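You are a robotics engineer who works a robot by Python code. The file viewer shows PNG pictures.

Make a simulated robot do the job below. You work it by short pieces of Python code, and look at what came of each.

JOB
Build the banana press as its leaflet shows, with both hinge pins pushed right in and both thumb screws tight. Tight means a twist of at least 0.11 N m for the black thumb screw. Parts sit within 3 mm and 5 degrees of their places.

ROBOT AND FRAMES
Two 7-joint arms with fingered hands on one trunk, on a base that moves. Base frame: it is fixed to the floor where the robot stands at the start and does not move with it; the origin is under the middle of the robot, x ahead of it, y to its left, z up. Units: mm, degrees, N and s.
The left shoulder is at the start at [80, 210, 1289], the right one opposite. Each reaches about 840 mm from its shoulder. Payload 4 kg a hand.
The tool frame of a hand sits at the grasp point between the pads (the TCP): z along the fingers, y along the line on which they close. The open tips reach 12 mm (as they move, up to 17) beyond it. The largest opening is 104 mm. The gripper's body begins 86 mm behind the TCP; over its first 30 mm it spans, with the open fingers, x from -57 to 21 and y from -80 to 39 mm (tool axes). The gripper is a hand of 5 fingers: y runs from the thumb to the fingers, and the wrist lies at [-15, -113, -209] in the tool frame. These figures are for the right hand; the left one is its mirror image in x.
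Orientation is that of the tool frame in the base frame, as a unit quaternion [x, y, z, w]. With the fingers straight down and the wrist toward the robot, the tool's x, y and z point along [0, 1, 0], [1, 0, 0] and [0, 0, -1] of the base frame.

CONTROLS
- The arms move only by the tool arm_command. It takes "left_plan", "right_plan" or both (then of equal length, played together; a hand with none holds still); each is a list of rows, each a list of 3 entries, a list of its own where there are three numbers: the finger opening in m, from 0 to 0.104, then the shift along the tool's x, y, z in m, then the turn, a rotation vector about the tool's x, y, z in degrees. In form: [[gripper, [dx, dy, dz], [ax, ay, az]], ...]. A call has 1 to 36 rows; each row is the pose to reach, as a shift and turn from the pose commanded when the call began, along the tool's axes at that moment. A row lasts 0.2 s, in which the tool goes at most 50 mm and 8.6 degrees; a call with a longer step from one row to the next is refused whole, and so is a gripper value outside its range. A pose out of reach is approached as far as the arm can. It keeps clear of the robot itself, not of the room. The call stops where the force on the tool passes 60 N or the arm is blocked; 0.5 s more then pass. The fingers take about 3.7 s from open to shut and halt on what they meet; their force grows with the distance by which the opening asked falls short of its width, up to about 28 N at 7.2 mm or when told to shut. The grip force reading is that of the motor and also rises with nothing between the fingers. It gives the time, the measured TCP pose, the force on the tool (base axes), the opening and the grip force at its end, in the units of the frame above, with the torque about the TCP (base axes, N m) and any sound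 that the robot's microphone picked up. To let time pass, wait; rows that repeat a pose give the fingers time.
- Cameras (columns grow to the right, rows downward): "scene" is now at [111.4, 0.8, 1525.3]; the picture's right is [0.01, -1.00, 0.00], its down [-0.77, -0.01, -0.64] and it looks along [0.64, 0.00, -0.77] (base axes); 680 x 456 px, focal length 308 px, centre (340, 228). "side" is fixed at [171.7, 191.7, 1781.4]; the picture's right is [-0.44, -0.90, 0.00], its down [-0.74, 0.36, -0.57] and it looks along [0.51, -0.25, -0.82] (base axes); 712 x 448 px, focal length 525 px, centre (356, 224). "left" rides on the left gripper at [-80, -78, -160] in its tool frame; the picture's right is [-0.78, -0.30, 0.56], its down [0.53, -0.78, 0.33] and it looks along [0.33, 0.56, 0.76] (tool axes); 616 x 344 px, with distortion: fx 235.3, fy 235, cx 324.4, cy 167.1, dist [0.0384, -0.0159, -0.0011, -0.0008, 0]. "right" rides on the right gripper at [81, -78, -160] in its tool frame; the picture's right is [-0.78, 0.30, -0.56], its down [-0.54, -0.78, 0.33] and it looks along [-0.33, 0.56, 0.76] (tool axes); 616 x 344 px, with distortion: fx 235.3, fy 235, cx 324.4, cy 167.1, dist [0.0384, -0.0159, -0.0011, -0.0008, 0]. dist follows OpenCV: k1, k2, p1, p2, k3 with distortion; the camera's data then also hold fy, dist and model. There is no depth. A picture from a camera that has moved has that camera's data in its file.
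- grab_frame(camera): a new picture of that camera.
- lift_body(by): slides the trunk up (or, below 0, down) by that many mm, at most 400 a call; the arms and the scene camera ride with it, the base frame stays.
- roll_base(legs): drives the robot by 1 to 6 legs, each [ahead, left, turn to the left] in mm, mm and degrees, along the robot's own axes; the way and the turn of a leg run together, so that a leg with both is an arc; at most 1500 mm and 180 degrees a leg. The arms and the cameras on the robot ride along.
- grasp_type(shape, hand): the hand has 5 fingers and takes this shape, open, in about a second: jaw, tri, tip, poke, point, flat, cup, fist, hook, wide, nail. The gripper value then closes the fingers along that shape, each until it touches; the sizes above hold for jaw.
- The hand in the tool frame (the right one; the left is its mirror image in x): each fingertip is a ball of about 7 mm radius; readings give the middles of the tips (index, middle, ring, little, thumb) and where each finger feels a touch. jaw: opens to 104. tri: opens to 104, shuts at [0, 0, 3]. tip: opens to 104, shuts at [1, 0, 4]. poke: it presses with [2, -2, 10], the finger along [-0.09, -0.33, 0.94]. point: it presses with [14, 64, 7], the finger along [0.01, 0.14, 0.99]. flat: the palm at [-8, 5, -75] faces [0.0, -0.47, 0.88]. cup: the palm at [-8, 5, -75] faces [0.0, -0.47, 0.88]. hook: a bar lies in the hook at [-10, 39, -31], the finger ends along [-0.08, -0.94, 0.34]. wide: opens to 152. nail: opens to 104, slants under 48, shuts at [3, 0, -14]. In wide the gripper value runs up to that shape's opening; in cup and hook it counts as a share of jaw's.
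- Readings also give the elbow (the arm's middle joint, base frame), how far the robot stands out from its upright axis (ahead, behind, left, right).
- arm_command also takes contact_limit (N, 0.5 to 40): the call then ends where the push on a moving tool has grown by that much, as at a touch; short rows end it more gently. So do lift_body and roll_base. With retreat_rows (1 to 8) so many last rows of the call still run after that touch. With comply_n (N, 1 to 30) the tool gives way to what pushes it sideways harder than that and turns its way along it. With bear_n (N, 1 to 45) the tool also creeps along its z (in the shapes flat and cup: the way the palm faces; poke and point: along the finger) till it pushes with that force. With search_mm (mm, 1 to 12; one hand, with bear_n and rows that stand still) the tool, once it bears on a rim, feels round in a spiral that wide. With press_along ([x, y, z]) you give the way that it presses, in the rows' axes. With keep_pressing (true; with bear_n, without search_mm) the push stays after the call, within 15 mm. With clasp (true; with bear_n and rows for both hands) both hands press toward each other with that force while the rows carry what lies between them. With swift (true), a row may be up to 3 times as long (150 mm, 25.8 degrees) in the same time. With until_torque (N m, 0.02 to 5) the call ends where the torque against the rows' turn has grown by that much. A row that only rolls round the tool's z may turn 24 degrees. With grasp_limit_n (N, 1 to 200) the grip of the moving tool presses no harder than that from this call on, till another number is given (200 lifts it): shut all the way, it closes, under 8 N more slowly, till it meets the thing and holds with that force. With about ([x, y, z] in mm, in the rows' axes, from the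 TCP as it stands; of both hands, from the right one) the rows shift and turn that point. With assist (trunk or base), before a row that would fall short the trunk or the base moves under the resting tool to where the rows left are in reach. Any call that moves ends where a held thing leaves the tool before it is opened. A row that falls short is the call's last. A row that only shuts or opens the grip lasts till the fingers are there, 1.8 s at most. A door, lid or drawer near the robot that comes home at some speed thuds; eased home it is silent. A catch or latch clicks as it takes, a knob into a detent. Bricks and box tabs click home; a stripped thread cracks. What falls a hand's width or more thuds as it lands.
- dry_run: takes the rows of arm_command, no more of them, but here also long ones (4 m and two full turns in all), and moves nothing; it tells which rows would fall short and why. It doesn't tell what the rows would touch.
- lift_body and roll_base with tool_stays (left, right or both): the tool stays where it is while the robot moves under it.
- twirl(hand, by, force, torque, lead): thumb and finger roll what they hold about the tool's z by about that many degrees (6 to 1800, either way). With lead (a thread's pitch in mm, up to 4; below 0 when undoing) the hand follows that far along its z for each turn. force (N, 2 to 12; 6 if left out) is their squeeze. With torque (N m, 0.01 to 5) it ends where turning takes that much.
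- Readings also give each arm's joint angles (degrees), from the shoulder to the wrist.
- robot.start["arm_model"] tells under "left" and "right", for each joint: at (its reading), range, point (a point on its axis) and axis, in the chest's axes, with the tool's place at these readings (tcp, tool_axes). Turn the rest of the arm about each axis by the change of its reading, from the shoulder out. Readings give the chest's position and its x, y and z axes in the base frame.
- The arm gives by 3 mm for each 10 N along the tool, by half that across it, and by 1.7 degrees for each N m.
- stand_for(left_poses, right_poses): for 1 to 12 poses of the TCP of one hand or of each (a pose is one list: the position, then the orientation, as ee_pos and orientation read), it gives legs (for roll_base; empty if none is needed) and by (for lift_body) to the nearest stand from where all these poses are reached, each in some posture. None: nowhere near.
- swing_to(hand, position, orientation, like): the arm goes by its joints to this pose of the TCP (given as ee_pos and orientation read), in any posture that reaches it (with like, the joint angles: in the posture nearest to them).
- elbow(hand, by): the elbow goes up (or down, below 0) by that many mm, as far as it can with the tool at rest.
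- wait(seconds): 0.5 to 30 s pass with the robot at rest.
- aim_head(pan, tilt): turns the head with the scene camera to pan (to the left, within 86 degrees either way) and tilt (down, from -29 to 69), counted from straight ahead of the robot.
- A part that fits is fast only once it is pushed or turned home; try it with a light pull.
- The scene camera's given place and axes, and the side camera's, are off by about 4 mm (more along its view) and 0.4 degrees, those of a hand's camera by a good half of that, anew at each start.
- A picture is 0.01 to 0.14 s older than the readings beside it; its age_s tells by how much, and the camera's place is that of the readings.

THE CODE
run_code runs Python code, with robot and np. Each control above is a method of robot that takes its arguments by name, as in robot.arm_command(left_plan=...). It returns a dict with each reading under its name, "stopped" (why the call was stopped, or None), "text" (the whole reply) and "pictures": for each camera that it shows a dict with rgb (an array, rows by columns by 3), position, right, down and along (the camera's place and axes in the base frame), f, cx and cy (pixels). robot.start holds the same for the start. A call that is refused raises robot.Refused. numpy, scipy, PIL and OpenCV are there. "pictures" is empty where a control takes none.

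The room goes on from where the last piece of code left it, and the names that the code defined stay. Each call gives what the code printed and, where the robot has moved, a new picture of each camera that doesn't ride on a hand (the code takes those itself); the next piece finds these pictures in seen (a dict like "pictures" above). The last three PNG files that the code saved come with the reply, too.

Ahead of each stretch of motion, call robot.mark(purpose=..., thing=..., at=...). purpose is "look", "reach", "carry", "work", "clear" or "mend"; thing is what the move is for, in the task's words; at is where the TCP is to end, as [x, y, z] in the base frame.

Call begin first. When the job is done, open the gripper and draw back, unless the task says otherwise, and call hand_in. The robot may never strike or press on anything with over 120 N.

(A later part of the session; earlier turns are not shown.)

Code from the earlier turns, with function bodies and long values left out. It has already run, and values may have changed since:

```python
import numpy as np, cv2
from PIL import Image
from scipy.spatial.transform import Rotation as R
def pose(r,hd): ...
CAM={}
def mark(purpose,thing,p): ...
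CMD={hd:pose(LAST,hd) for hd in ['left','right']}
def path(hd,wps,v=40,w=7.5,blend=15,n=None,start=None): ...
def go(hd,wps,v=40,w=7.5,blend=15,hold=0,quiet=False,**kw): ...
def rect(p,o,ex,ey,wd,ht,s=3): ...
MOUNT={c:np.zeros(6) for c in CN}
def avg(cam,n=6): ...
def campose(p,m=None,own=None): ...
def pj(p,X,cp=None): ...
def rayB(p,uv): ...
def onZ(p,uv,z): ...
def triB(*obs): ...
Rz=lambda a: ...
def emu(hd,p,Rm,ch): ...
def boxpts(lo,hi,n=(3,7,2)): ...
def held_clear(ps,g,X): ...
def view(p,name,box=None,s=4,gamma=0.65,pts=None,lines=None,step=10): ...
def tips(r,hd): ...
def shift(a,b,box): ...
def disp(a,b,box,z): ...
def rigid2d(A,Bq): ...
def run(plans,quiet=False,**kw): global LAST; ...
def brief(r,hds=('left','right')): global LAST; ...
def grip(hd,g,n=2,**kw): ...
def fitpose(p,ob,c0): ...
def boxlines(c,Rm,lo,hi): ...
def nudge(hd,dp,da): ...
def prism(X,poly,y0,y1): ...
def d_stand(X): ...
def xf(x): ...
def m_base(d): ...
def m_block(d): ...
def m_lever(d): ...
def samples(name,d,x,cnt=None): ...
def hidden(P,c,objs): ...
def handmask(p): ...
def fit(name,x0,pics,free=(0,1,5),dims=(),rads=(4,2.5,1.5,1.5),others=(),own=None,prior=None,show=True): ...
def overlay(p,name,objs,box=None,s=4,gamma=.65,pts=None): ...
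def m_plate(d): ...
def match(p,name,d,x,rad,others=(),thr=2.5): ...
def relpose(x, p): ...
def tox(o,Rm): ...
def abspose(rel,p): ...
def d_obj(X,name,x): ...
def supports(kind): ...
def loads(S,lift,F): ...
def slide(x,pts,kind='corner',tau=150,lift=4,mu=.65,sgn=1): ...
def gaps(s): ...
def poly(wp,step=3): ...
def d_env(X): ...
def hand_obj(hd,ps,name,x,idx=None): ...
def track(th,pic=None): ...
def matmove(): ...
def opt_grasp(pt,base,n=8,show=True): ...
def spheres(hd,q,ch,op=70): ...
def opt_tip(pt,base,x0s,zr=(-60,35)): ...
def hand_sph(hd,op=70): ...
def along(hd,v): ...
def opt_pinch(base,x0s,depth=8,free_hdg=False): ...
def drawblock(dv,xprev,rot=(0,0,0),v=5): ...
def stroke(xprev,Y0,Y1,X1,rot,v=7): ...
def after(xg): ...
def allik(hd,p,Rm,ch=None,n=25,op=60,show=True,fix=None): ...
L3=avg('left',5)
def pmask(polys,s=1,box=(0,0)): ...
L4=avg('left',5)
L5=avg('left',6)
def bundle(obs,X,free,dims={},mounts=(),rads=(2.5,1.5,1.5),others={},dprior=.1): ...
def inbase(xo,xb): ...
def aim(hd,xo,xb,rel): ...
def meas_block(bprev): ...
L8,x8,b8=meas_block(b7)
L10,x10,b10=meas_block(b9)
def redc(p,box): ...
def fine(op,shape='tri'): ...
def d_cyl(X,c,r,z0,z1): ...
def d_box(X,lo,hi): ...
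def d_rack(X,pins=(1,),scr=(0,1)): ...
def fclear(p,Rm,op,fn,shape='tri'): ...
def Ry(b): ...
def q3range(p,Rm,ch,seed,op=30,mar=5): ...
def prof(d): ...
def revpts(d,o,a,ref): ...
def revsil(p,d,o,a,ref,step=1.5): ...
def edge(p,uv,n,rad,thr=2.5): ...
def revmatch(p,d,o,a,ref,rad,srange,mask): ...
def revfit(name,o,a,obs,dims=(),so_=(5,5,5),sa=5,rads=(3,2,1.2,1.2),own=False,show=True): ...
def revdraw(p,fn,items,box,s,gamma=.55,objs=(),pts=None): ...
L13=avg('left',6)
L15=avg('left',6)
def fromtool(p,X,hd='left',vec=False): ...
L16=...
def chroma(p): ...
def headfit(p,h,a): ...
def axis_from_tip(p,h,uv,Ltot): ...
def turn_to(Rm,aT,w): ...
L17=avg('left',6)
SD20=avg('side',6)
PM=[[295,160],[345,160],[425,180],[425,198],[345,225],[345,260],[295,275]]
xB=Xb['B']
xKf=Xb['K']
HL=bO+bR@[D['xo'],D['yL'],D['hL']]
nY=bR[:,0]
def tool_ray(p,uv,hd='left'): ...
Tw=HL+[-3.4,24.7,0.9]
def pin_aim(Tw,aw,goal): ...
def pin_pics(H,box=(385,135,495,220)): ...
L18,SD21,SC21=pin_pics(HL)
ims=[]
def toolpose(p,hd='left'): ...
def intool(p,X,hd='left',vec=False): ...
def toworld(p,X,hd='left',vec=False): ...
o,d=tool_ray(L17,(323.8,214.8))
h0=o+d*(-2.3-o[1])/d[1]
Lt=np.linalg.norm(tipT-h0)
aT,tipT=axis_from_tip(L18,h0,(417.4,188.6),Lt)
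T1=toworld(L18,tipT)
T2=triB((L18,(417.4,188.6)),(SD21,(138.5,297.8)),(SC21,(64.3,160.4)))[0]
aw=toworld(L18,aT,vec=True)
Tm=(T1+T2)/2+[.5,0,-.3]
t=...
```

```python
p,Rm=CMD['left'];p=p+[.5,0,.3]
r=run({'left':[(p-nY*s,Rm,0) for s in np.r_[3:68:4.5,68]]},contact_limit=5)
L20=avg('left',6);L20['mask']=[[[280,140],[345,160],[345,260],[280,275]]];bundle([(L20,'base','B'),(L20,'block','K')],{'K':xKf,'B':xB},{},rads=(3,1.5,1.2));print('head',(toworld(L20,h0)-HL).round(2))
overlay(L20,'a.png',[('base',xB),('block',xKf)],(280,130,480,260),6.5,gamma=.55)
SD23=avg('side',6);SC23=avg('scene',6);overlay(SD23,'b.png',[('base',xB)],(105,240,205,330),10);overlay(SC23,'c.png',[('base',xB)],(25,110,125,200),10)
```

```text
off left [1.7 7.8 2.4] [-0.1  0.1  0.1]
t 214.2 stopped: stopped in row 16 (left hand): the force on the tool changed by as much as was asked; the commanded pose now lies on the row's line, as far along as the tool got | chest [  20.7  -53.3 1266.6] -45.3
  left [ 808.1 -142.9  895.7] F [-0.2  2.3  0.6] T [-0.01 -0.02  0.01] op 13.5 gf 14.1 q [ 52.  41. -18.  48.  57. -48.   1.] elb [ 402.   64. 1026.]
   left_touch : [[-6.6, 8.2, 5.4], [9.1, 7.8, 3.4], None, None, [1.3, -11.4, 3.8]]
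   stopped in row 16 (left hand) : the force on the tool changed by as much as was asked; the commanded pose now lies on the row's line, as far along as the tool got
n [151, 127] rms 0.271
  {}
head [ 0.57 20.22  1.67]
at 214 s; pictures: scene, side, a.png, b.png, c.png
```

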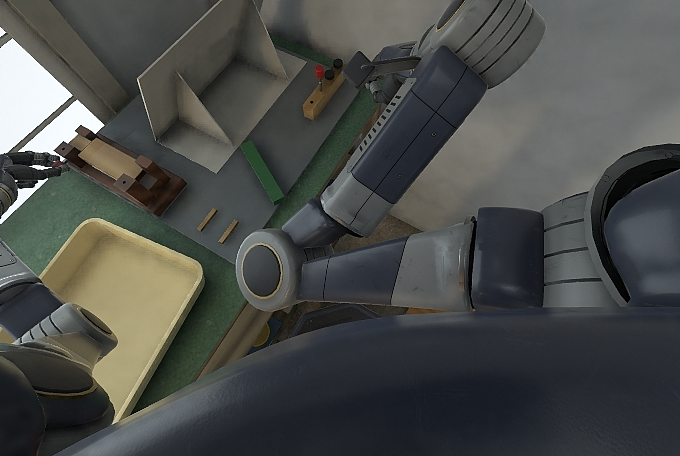

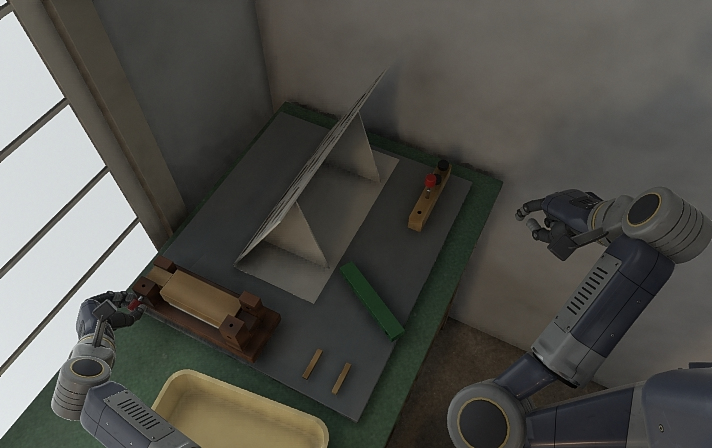

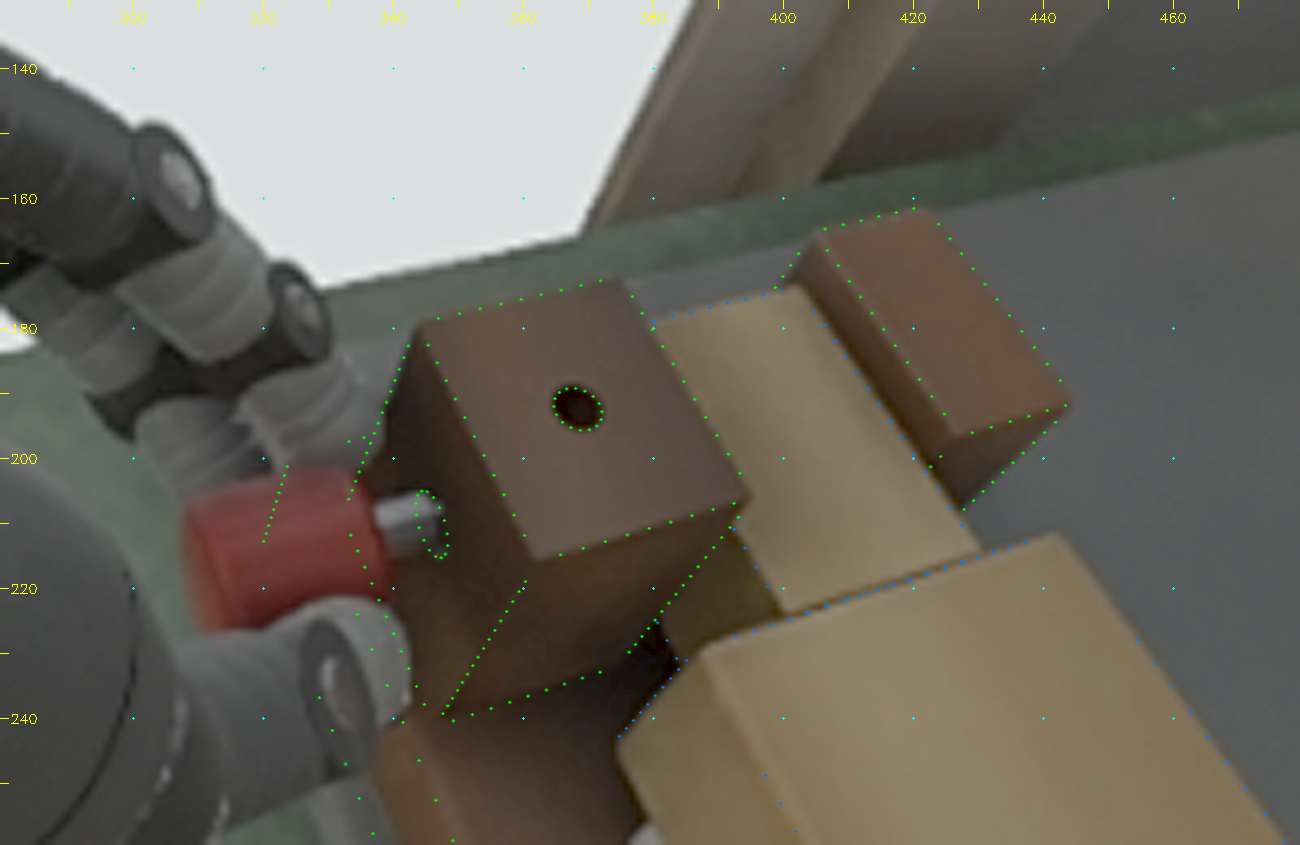

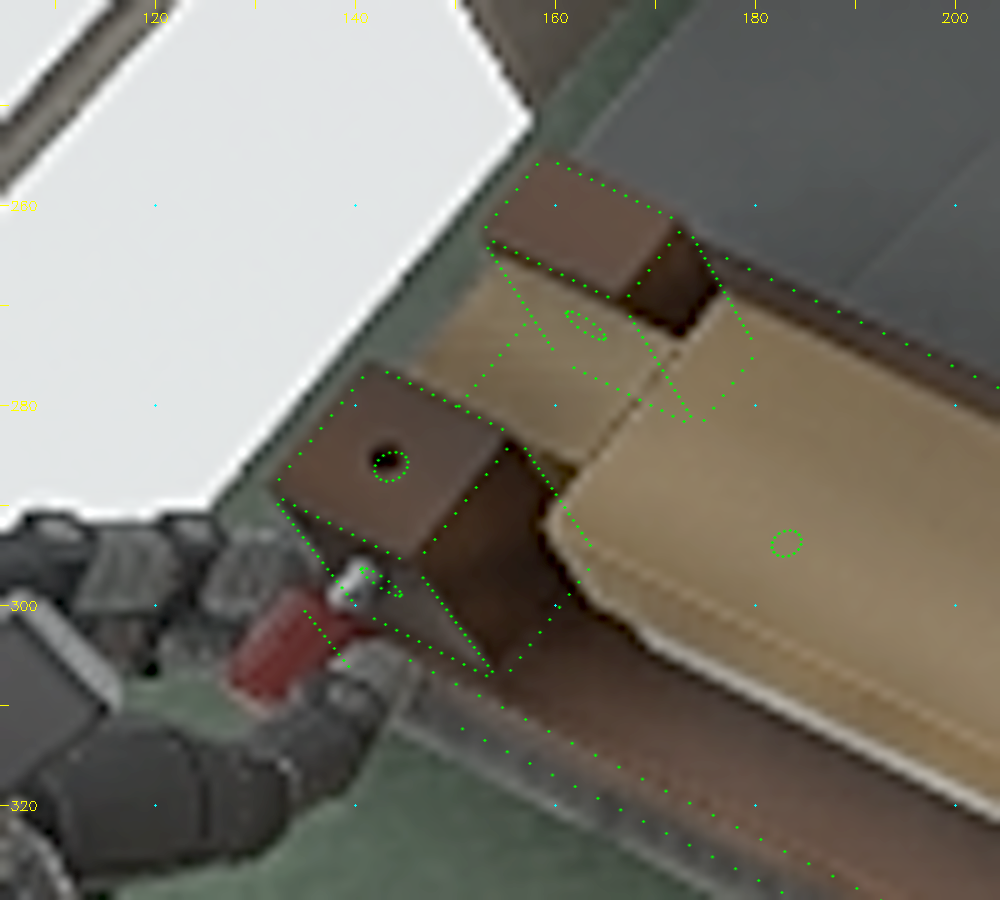

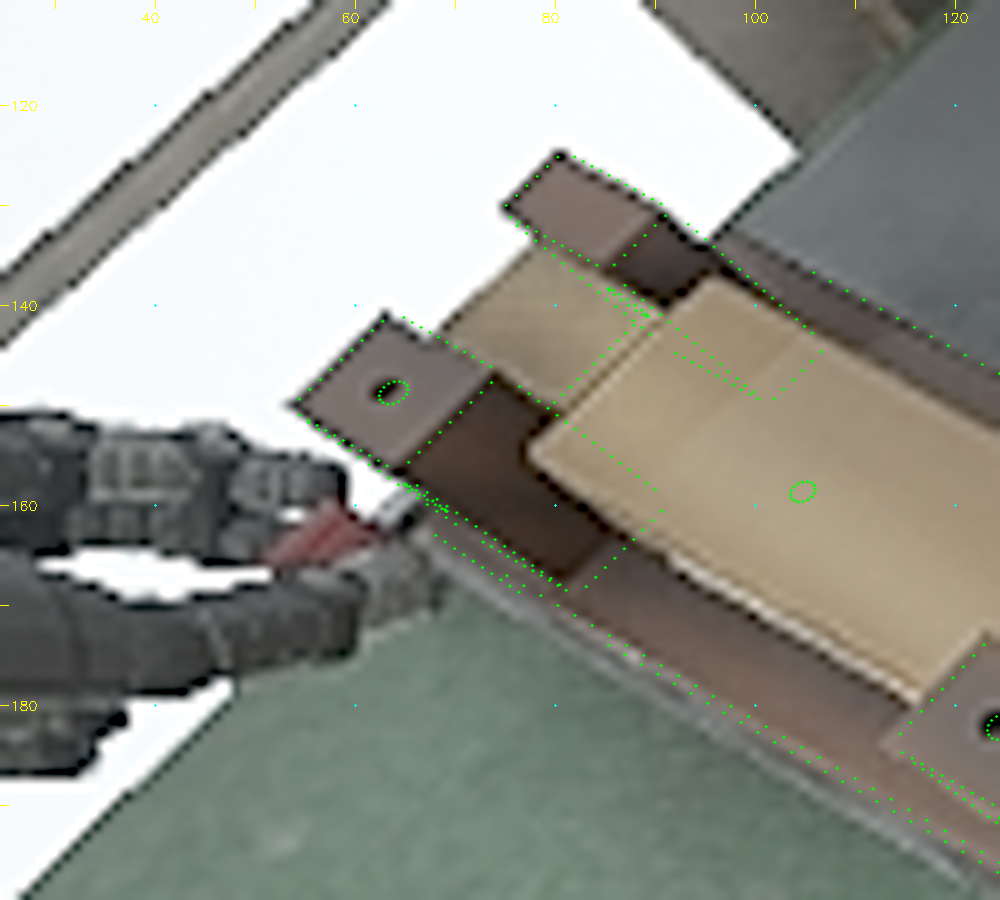

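```python
print(disp(SD20,SD23,(148,250,180,280),910)[3],(toworld(L20,h0)-HL).round(2))
CMD['left']=(CMD['left'][0],Rm);p=CMD['left'][0]+[-.3,0,-1.6]
r=run({'left':[(p-nY*s,Rm,0) for s in (-.5,0,1.5,3,4.5,6,6,6)]},contact_limit=5)
def head_now(H):
    L=avg('left',6);L['mask']=[[[280,140],[345,160],[345,260],[280,275]]];bundle([(L,'base','B'),(L,'block','K')],{'K':xKf,'B':xB},{},rads=(3,1.5,1.2));print('head',(toworld(L,h0)-H).round(2))
    overlay(L,'a.png',[('base',xB)],(280,150,420,260),9,gamma=.55);S=avg('side',6);u,v=pj(S,H)[0];view(S,'b.png',(u-40,v-55,u+60,v+35),10);print('base moved',disp(SD20,S,(148,250,180,280),910)[3]);return L,S
L21,SD24=head_now(HL)
```

```text
[-0.1  0.  -0. ] [ 0.57 20.22  1.67]
  off left [0.3 6.1 1.3] [-0.1  0.1  0.2]
t 215.7 stopped: stopped in row 5 (left hand): the force on the tool changed by as much as was asked; the commanded pose now lies on the row's line, as far along as the tool got | chest [  20.4  -53.2 1266.6] -45.3
  left [ 808.2 -142.8  895.4] F [-0.4  1.4  2.9] T [-0.04  0.   -0.04] op 13.5 gf 13.8 q [ 52.  41. -18.  48.  57. -48.   1.] elb [ 402.   64. 1026.]
   left_touch : [[-5.8, 8.0, 5.0], [8.1, 8.6, 3.0], None, None, [1.3, -11.8, 4.1]]
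   stopped in row 5 (left hand) : the force on the tool changed by as much as was asked; the commanded pose now lies on the row's line, as far along as the tool got
n [153, 127] rms 0.276
  {}
head [ 0.61 20.33  1.35]
base moved [-0.1  0.  -0. ]
at 216 s; pictures: scene, side, a.png, b.png
```

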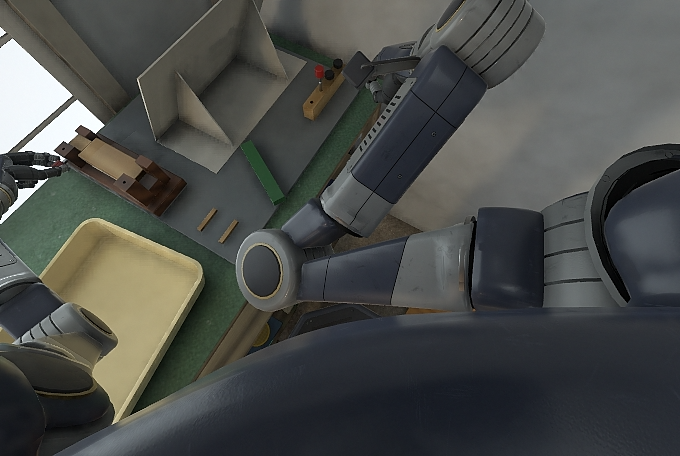

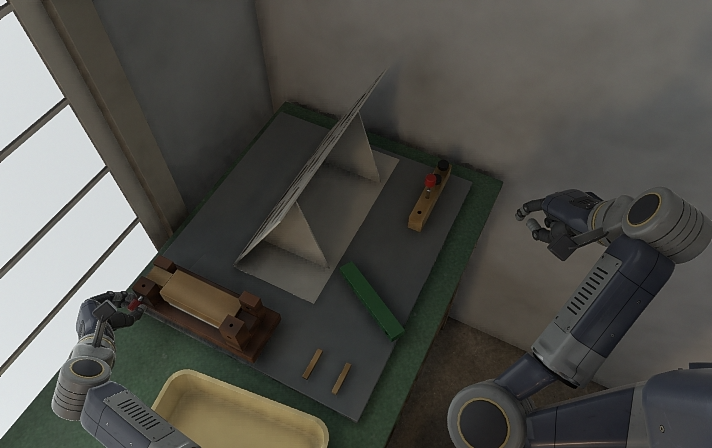

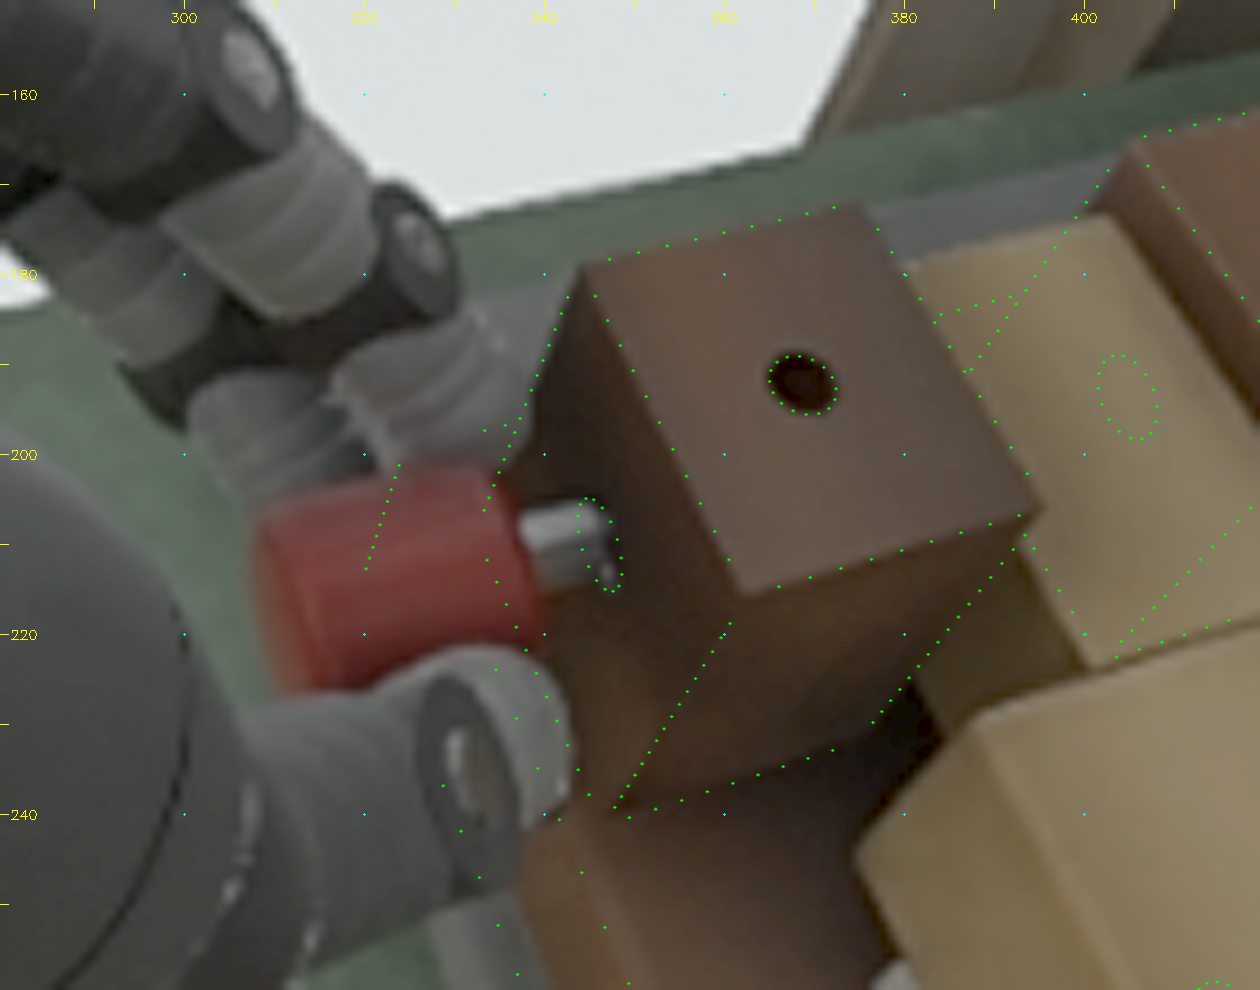

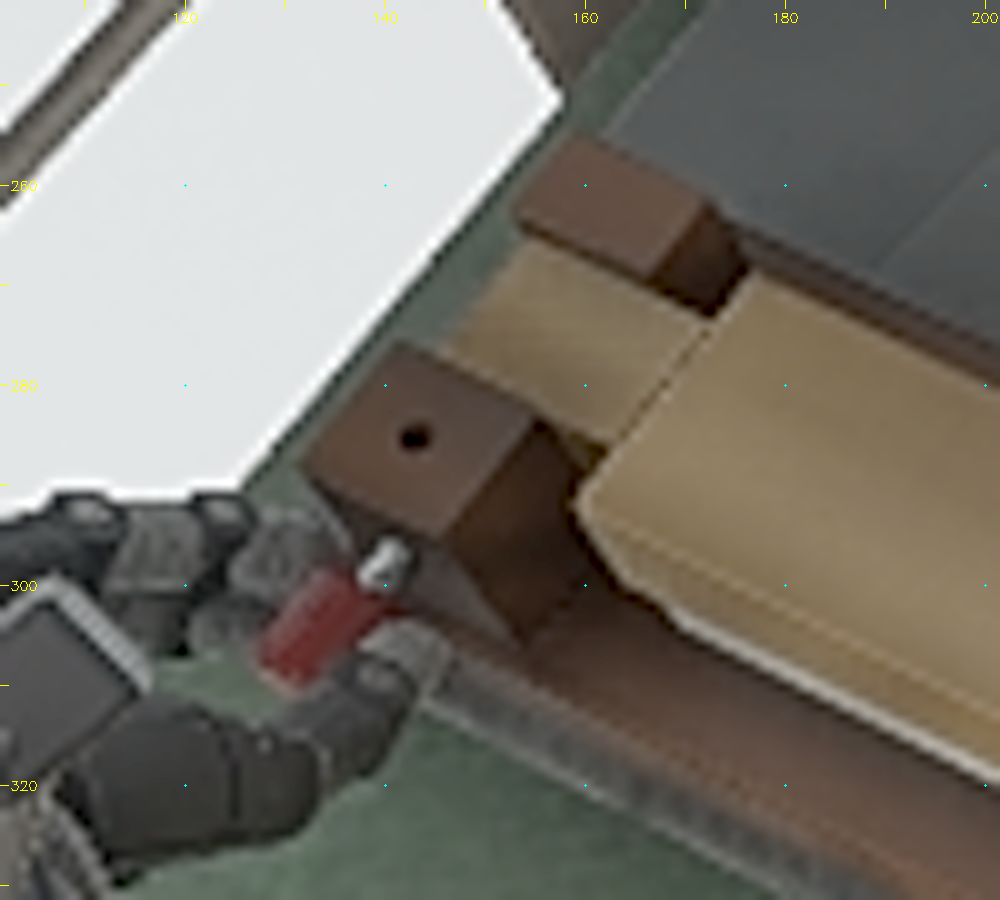

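```python
CMD['left']=(CMD['left'][0],Rm);p=CMD['left'][0]+[-.2,0,0]
r=run({'left':[(p-nY*s+[0,0,z],Rm,0) for s,z in ((0,1),(0,1.8),(.3,2.4),(.6,2.9),(1.2,2.6),(2.2,2.2),(3.5,2),(5,1.8),(5,1.8),(5,1.8))]},contact_limit=6)
L21,SD24=head_now(HL)
```

```text
off left [ 0.   4.5 -1.4] [0.1 0.1 0.3]
t 218.0 stopped: stopped in row 9 (left hand): the force on the tool changed by as much as was asked; the commanded pose now lies on the row's line, as far along as the tool got | chest [  20.5  -52.8 1266.6] -45.3
  left [ 808.  -143.4  895.8] F [0.4 2.3 1. ] T [-0.01  0.05 -0.01] op 13.5 gf 14.1 q [ 52.  41. -18.  48.  56. -48.   2.] elb [ 403.   62. 1030.]
   left_touch : [[-6.3, 8.3, 4.3], [8.0, 7.9, 3.0], None, None, [2.3, -11.9, 4.6]]
   stopped in row 9 (left hand) : the force on the tool changed by as much as was asked; the commanded pose now lies on the row's line, as far along as the tool got
n [147, 126] rms 0.27
  {}
head [ 0.48 19.74  1.74]
base moved [-0.1  0.  -0. ]
at 218 s; pictures: scene, side, a.png, b.png
```

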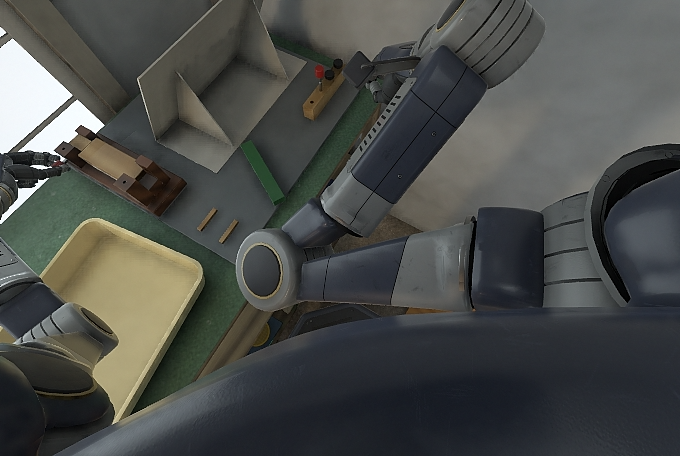

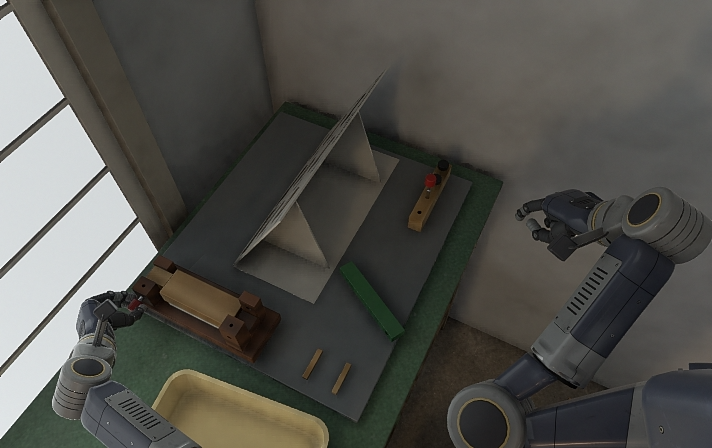

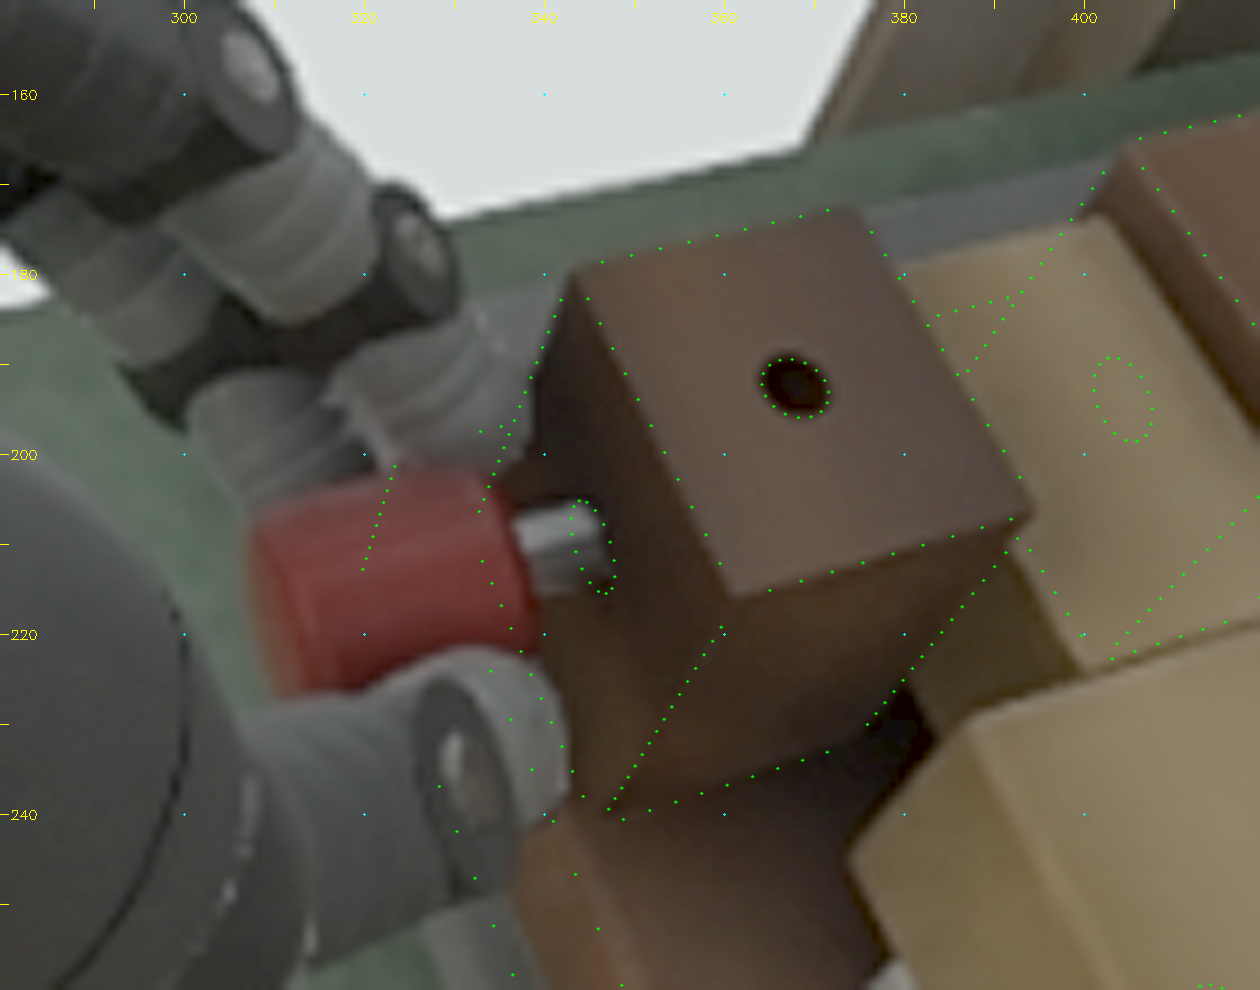

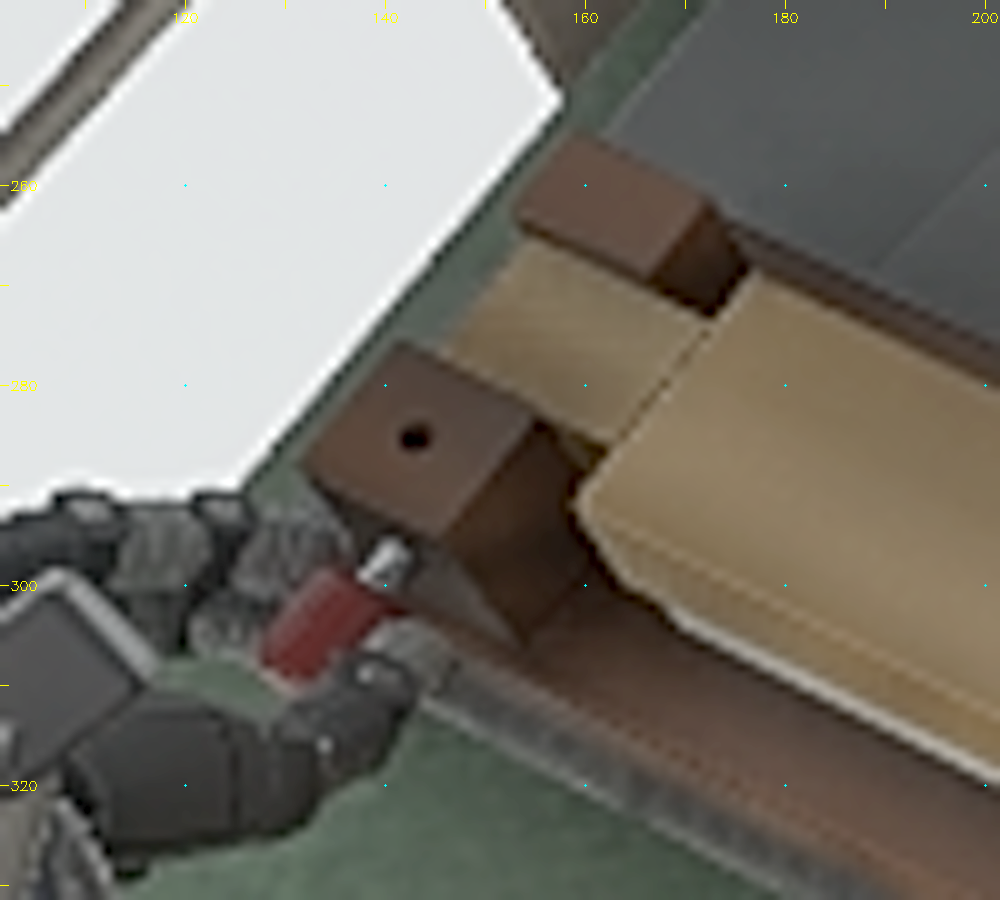

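```python
CMD['left']=(CMD['left'][0],Rm);pn=CMD['left'][0].copy()
r=run({'left':[(pn-nY*s+[x,0,z],Rm,0) for s,x,z in ((0,0,1.2),(.3,0,2.4),(.5,0,2.8),(.5,0,2.8),(.5,0,2.8),(.5,0,2.8))]})
L21,SD24=head_now(HL)
```

```text
off left [-0.7 -0.5 -1.1] [-0.1 -0.   0.5]
t 219.3 stopped: None | chest [  21.3  -53.3 1266.6] -45.3
  left [ 807.3 -144.3  897.5] F [-0.6  1.7 -2.8] T [ 0.01 -0.01 -0.04] op 14.0 gf 13.8 q [ 51.  41. -18.  49.  56. -48.   2.] elb [ 400.   67. 1028.]
   left_mean force : [ 0.03  2.02 -1.36]
   left_touch : [[-7.9, 8.5, 5.8], [8.5, 8.4, 3.1], None, None, [1.0, -12.2, 3.8]]
n [144, 125] rms 0.25
  {}
head [ 0.89 18.31  3.08]
base moved [-0.1 -0.  -0. ]
at 219 s; pictures: scene, side, a.png, b.png
```

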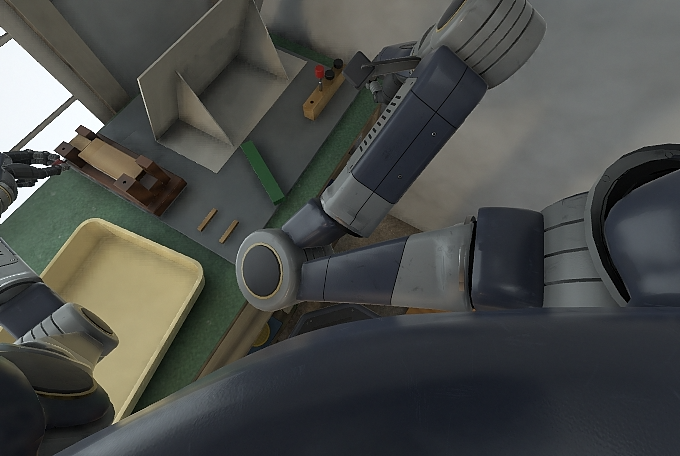

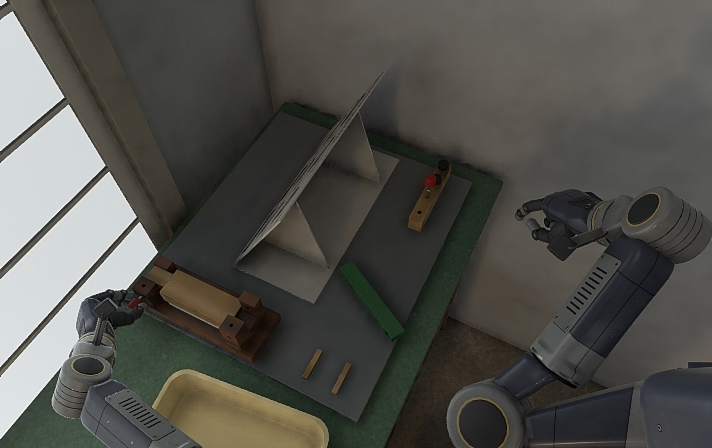

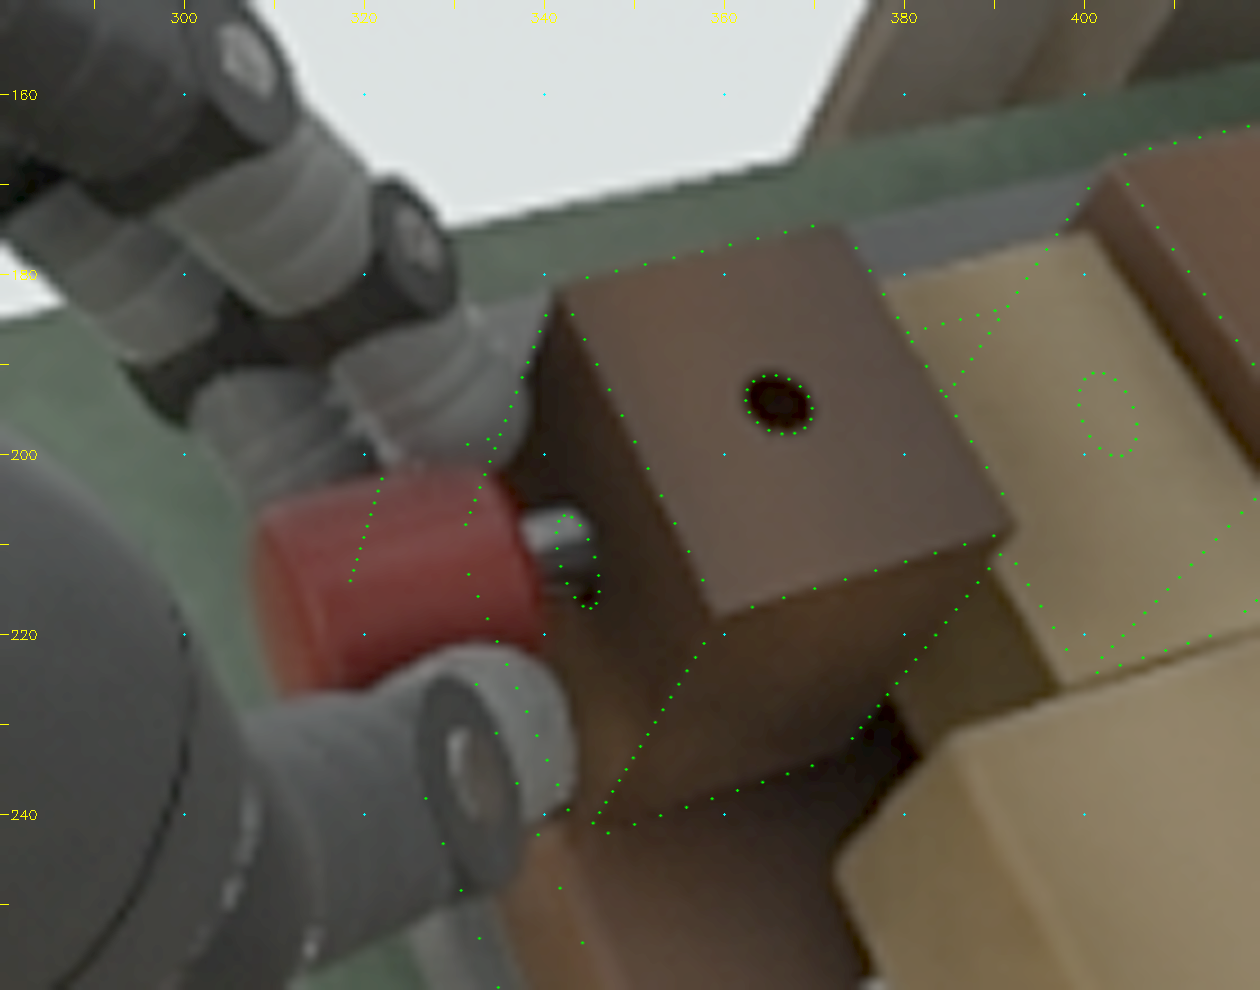

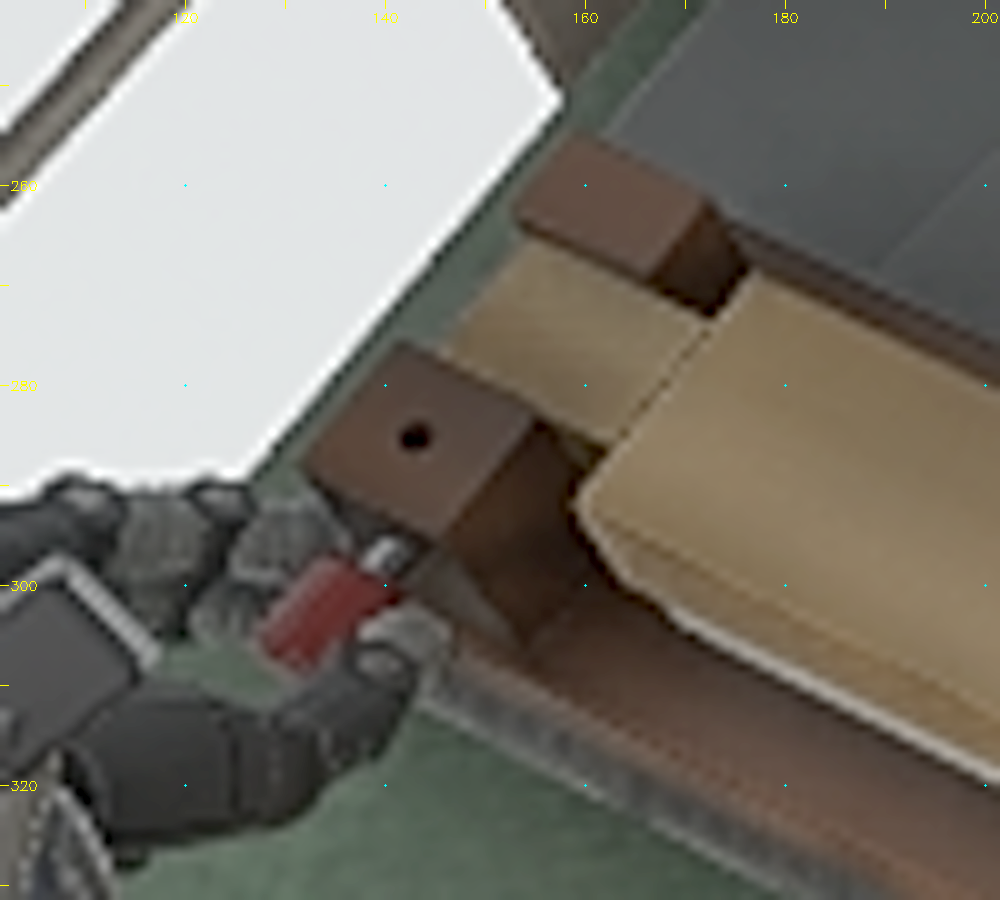

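```python
r=run({'left':[(pn-nY*s+[0,0,z],Rm,0) for s,z in ((1.5,2.2),(3,1.7),(4.5,1.4),(6,1.4),(7.5,1.4),(9,1.4),(10,1.4),(10.5,1.4),(10.5,1.4),(10.5,1.4))]},contact_limit=5)
L21,SD24=head_now(HL);print(r['left_fingertips'])
```

```text
off left [-0.7  9.  -0.8] [-0.2 -0.   0.6]
t 220.7 stopped: stopped in row 5 (left hand): the force on the tool changed by as much as was asked; the commanded pose now lies on the row's line, as far along as the tool got | chest [  20.9  -53.  1266.6] -45.3
  left [ 807.4 -144.9  896.4] F [-0.3  2.   0.1] T [-0.    0.01  0.03] op 14.3 gf 13.8 q [ 51.  41. -18.  48.  56. -48.   2.] elb [ 401.   62. 1026.]
   left_touch : [[-8.4, 9.0, 6.9], [8.1, 8.7, 3.1], None, None, [1.0, -12.0, 4.1]]
   stopped in row 5 (left hand) : the force on the tool changed by as much as was asked; the commanded pose now lies on the row's line, as far along as the tool got
n [148, 124] rms 0.276
  {}
head [ 1.27 17.97  3.07]
base moved [-0.1 -0.  -0. ]
[[-7.6, 11.6, 3.4], [7.1, 13.0, 4.1], [25.1, -3.9, -66.0], [37.2, -6.2, -70.8], [-0.3, -17.3, 2.8]]
at 221 s; pictures: scene, side, a.png, b.png
```

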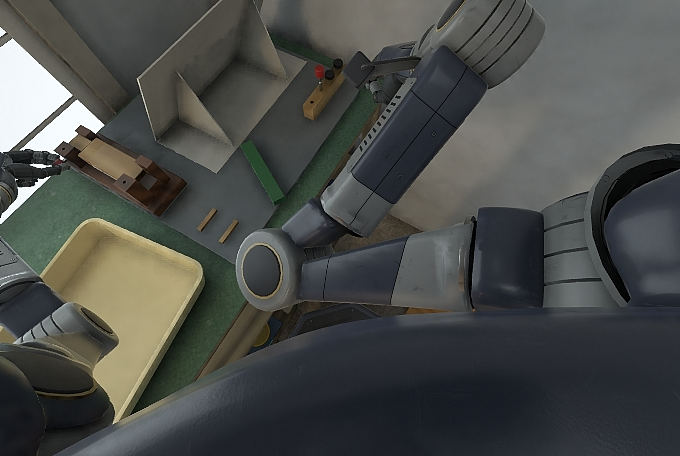

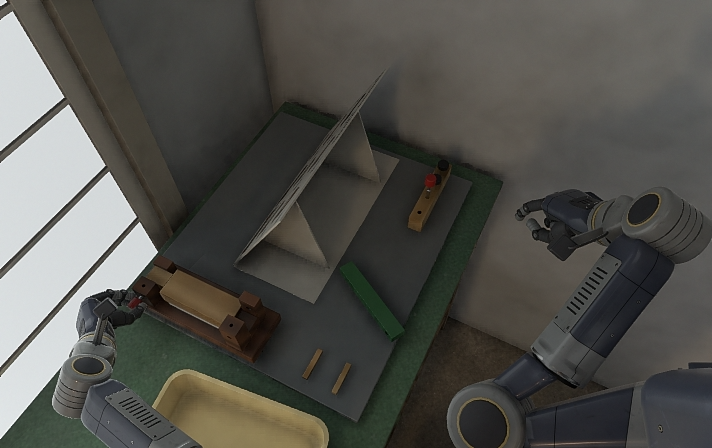

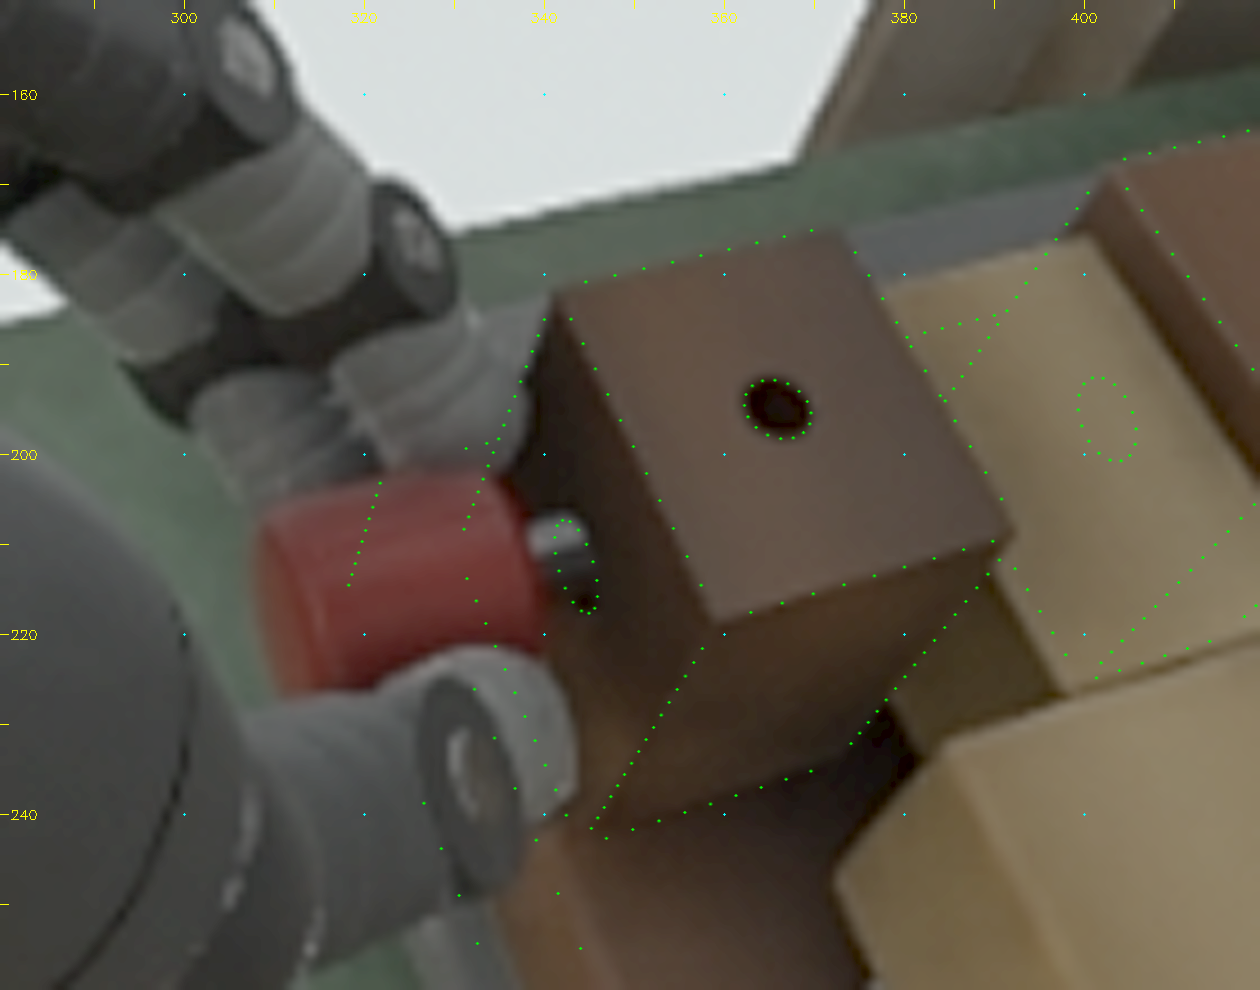

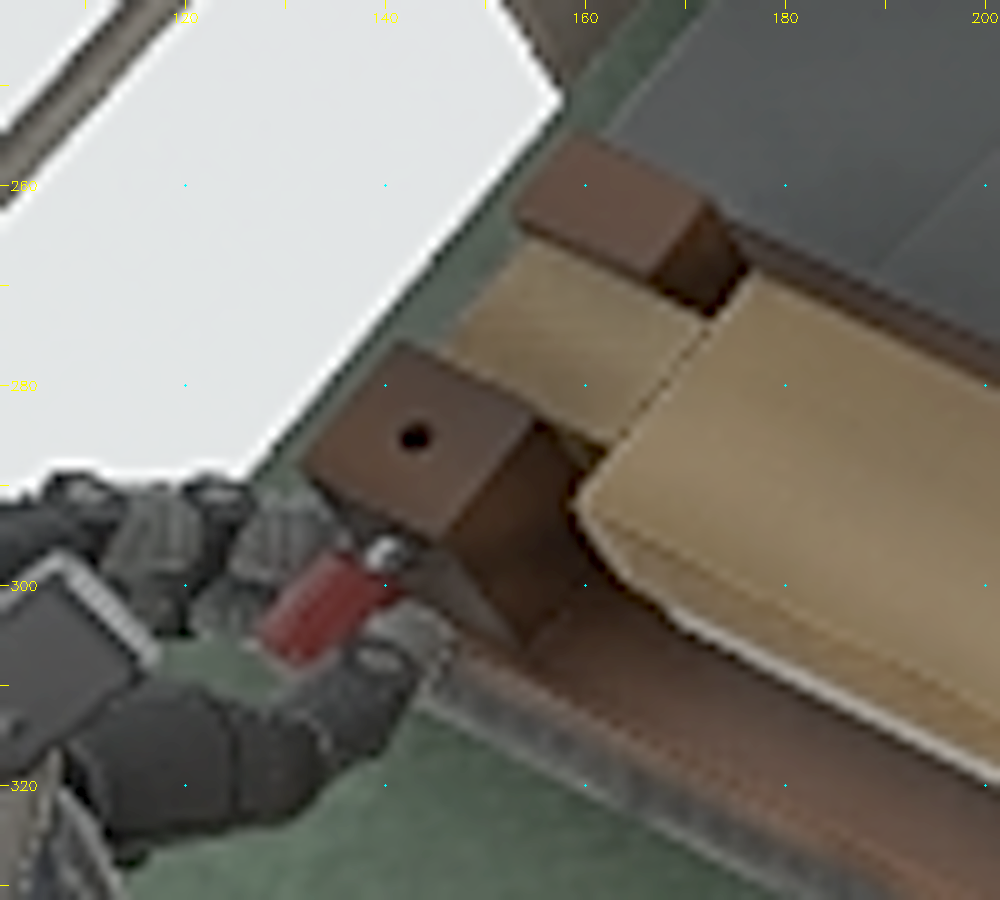

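```python
tw,Rw=toolpose(L21);CMD['left']=(tw,Rw)
IX=np.array([-8.3,22.5,4.3])
def push_plan(H,Rw,start):
    pA=H+nY*41+[0,0,.5]-Rw@IX;back=start+nY*((pA-start)@nY)
    return path('left',[(back,Rw,31),(pA,Rw,31)],v=16,blend=5,start=(start,Rw)),pA
st=tw+nY*1.5
r=run({'left':[(st,Rw,0),(st,Rw,31)]});
ps,pA=push_plan(HL,Rw,st);r=run({'left':ps})
r=run({'left':[(pA-nY*s,Rw,31) for s in np.r_[2:17:1.5]]},contact_limit=5)
L22,SD25=head_now(HL);print(r['left_fingertips'],toworld(L22,IX)-HL)
o=HL+nY*10.5;revdraw(L22,'a.png',[('pin',o,-nY)],(290,130,470,240),7,objs=[('base',xB)])
```

```text
off left [-0.7 -3.2  0.5] [-0.1  0.1 -0.1]
t 222.4 stopped: None | chest [  21.   -53.5 1266.6] -45.3
  left [ 807.8 -145.6  896.1] F [-0.1 -0.  -0.7] T [ 0.01 -0.02  0.02] op 30.0 gf 0.0 q [ 51.  41. -18.  48.  56. -48.   2.] elb [ 401.   62. 1026.]
  off left [-1.7 -3.2  0.8] [-0.  -0.1 -0. ]
t 223.7 stopped: None | chest [  20.6  -53.5 1266.6] -45.3
  left [ 781.1 -115.1  887.4] F [0.6 0.9 1.2] T [ 0.02  0.01 -0.02] op 30.0 gf 0.0 q [ 56.  35. -17.  56.  55. -52.  -0.] elb [ 375.   75. 1012.]
  off left [0.8 6.3 1.4] [-0.2  0.1  0.2]
t 226.2 stopped: stopped in row 10 (left hand): the force on the tool changed by as much as was asked; the commanded pose now lies on the row's line, as far along as the tool got | chest [  20.9  -52.7 1266.6] -45.3
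  left [ 783.7 -121.1  888. ] F [0.1 3.9 0.4] T [ 0.02 -0.    0.06] op 28.4 gf 0.0 q [ 55.  35. -18.  56.  55. -51.   1.] elb [ 373.   72. 1008.]
   left_touch : [[-12.7, 23.6, 12.2], None, None, None, None]
   stopped in row 10 (left hand) : the force on the tool changed by as much as was asked; the commanded pose now lies on the row's line, as far along as the tool got
n [183, 156] rms 0.277
  {}
head [-24.94  41.55  -6.31]
base moved [-0. -0. -0.]
[[-8.5, 21.4, 5.0], [9.3, 21.9, 4.2], [25.6, -7.5, -54.8], [35.9, -7.7, -61.7], [-0.2, -22.3, 2.9]] [-0.559 32.583  0.083]
at 226 s; pictures: scene, side, b.png, a.png
```

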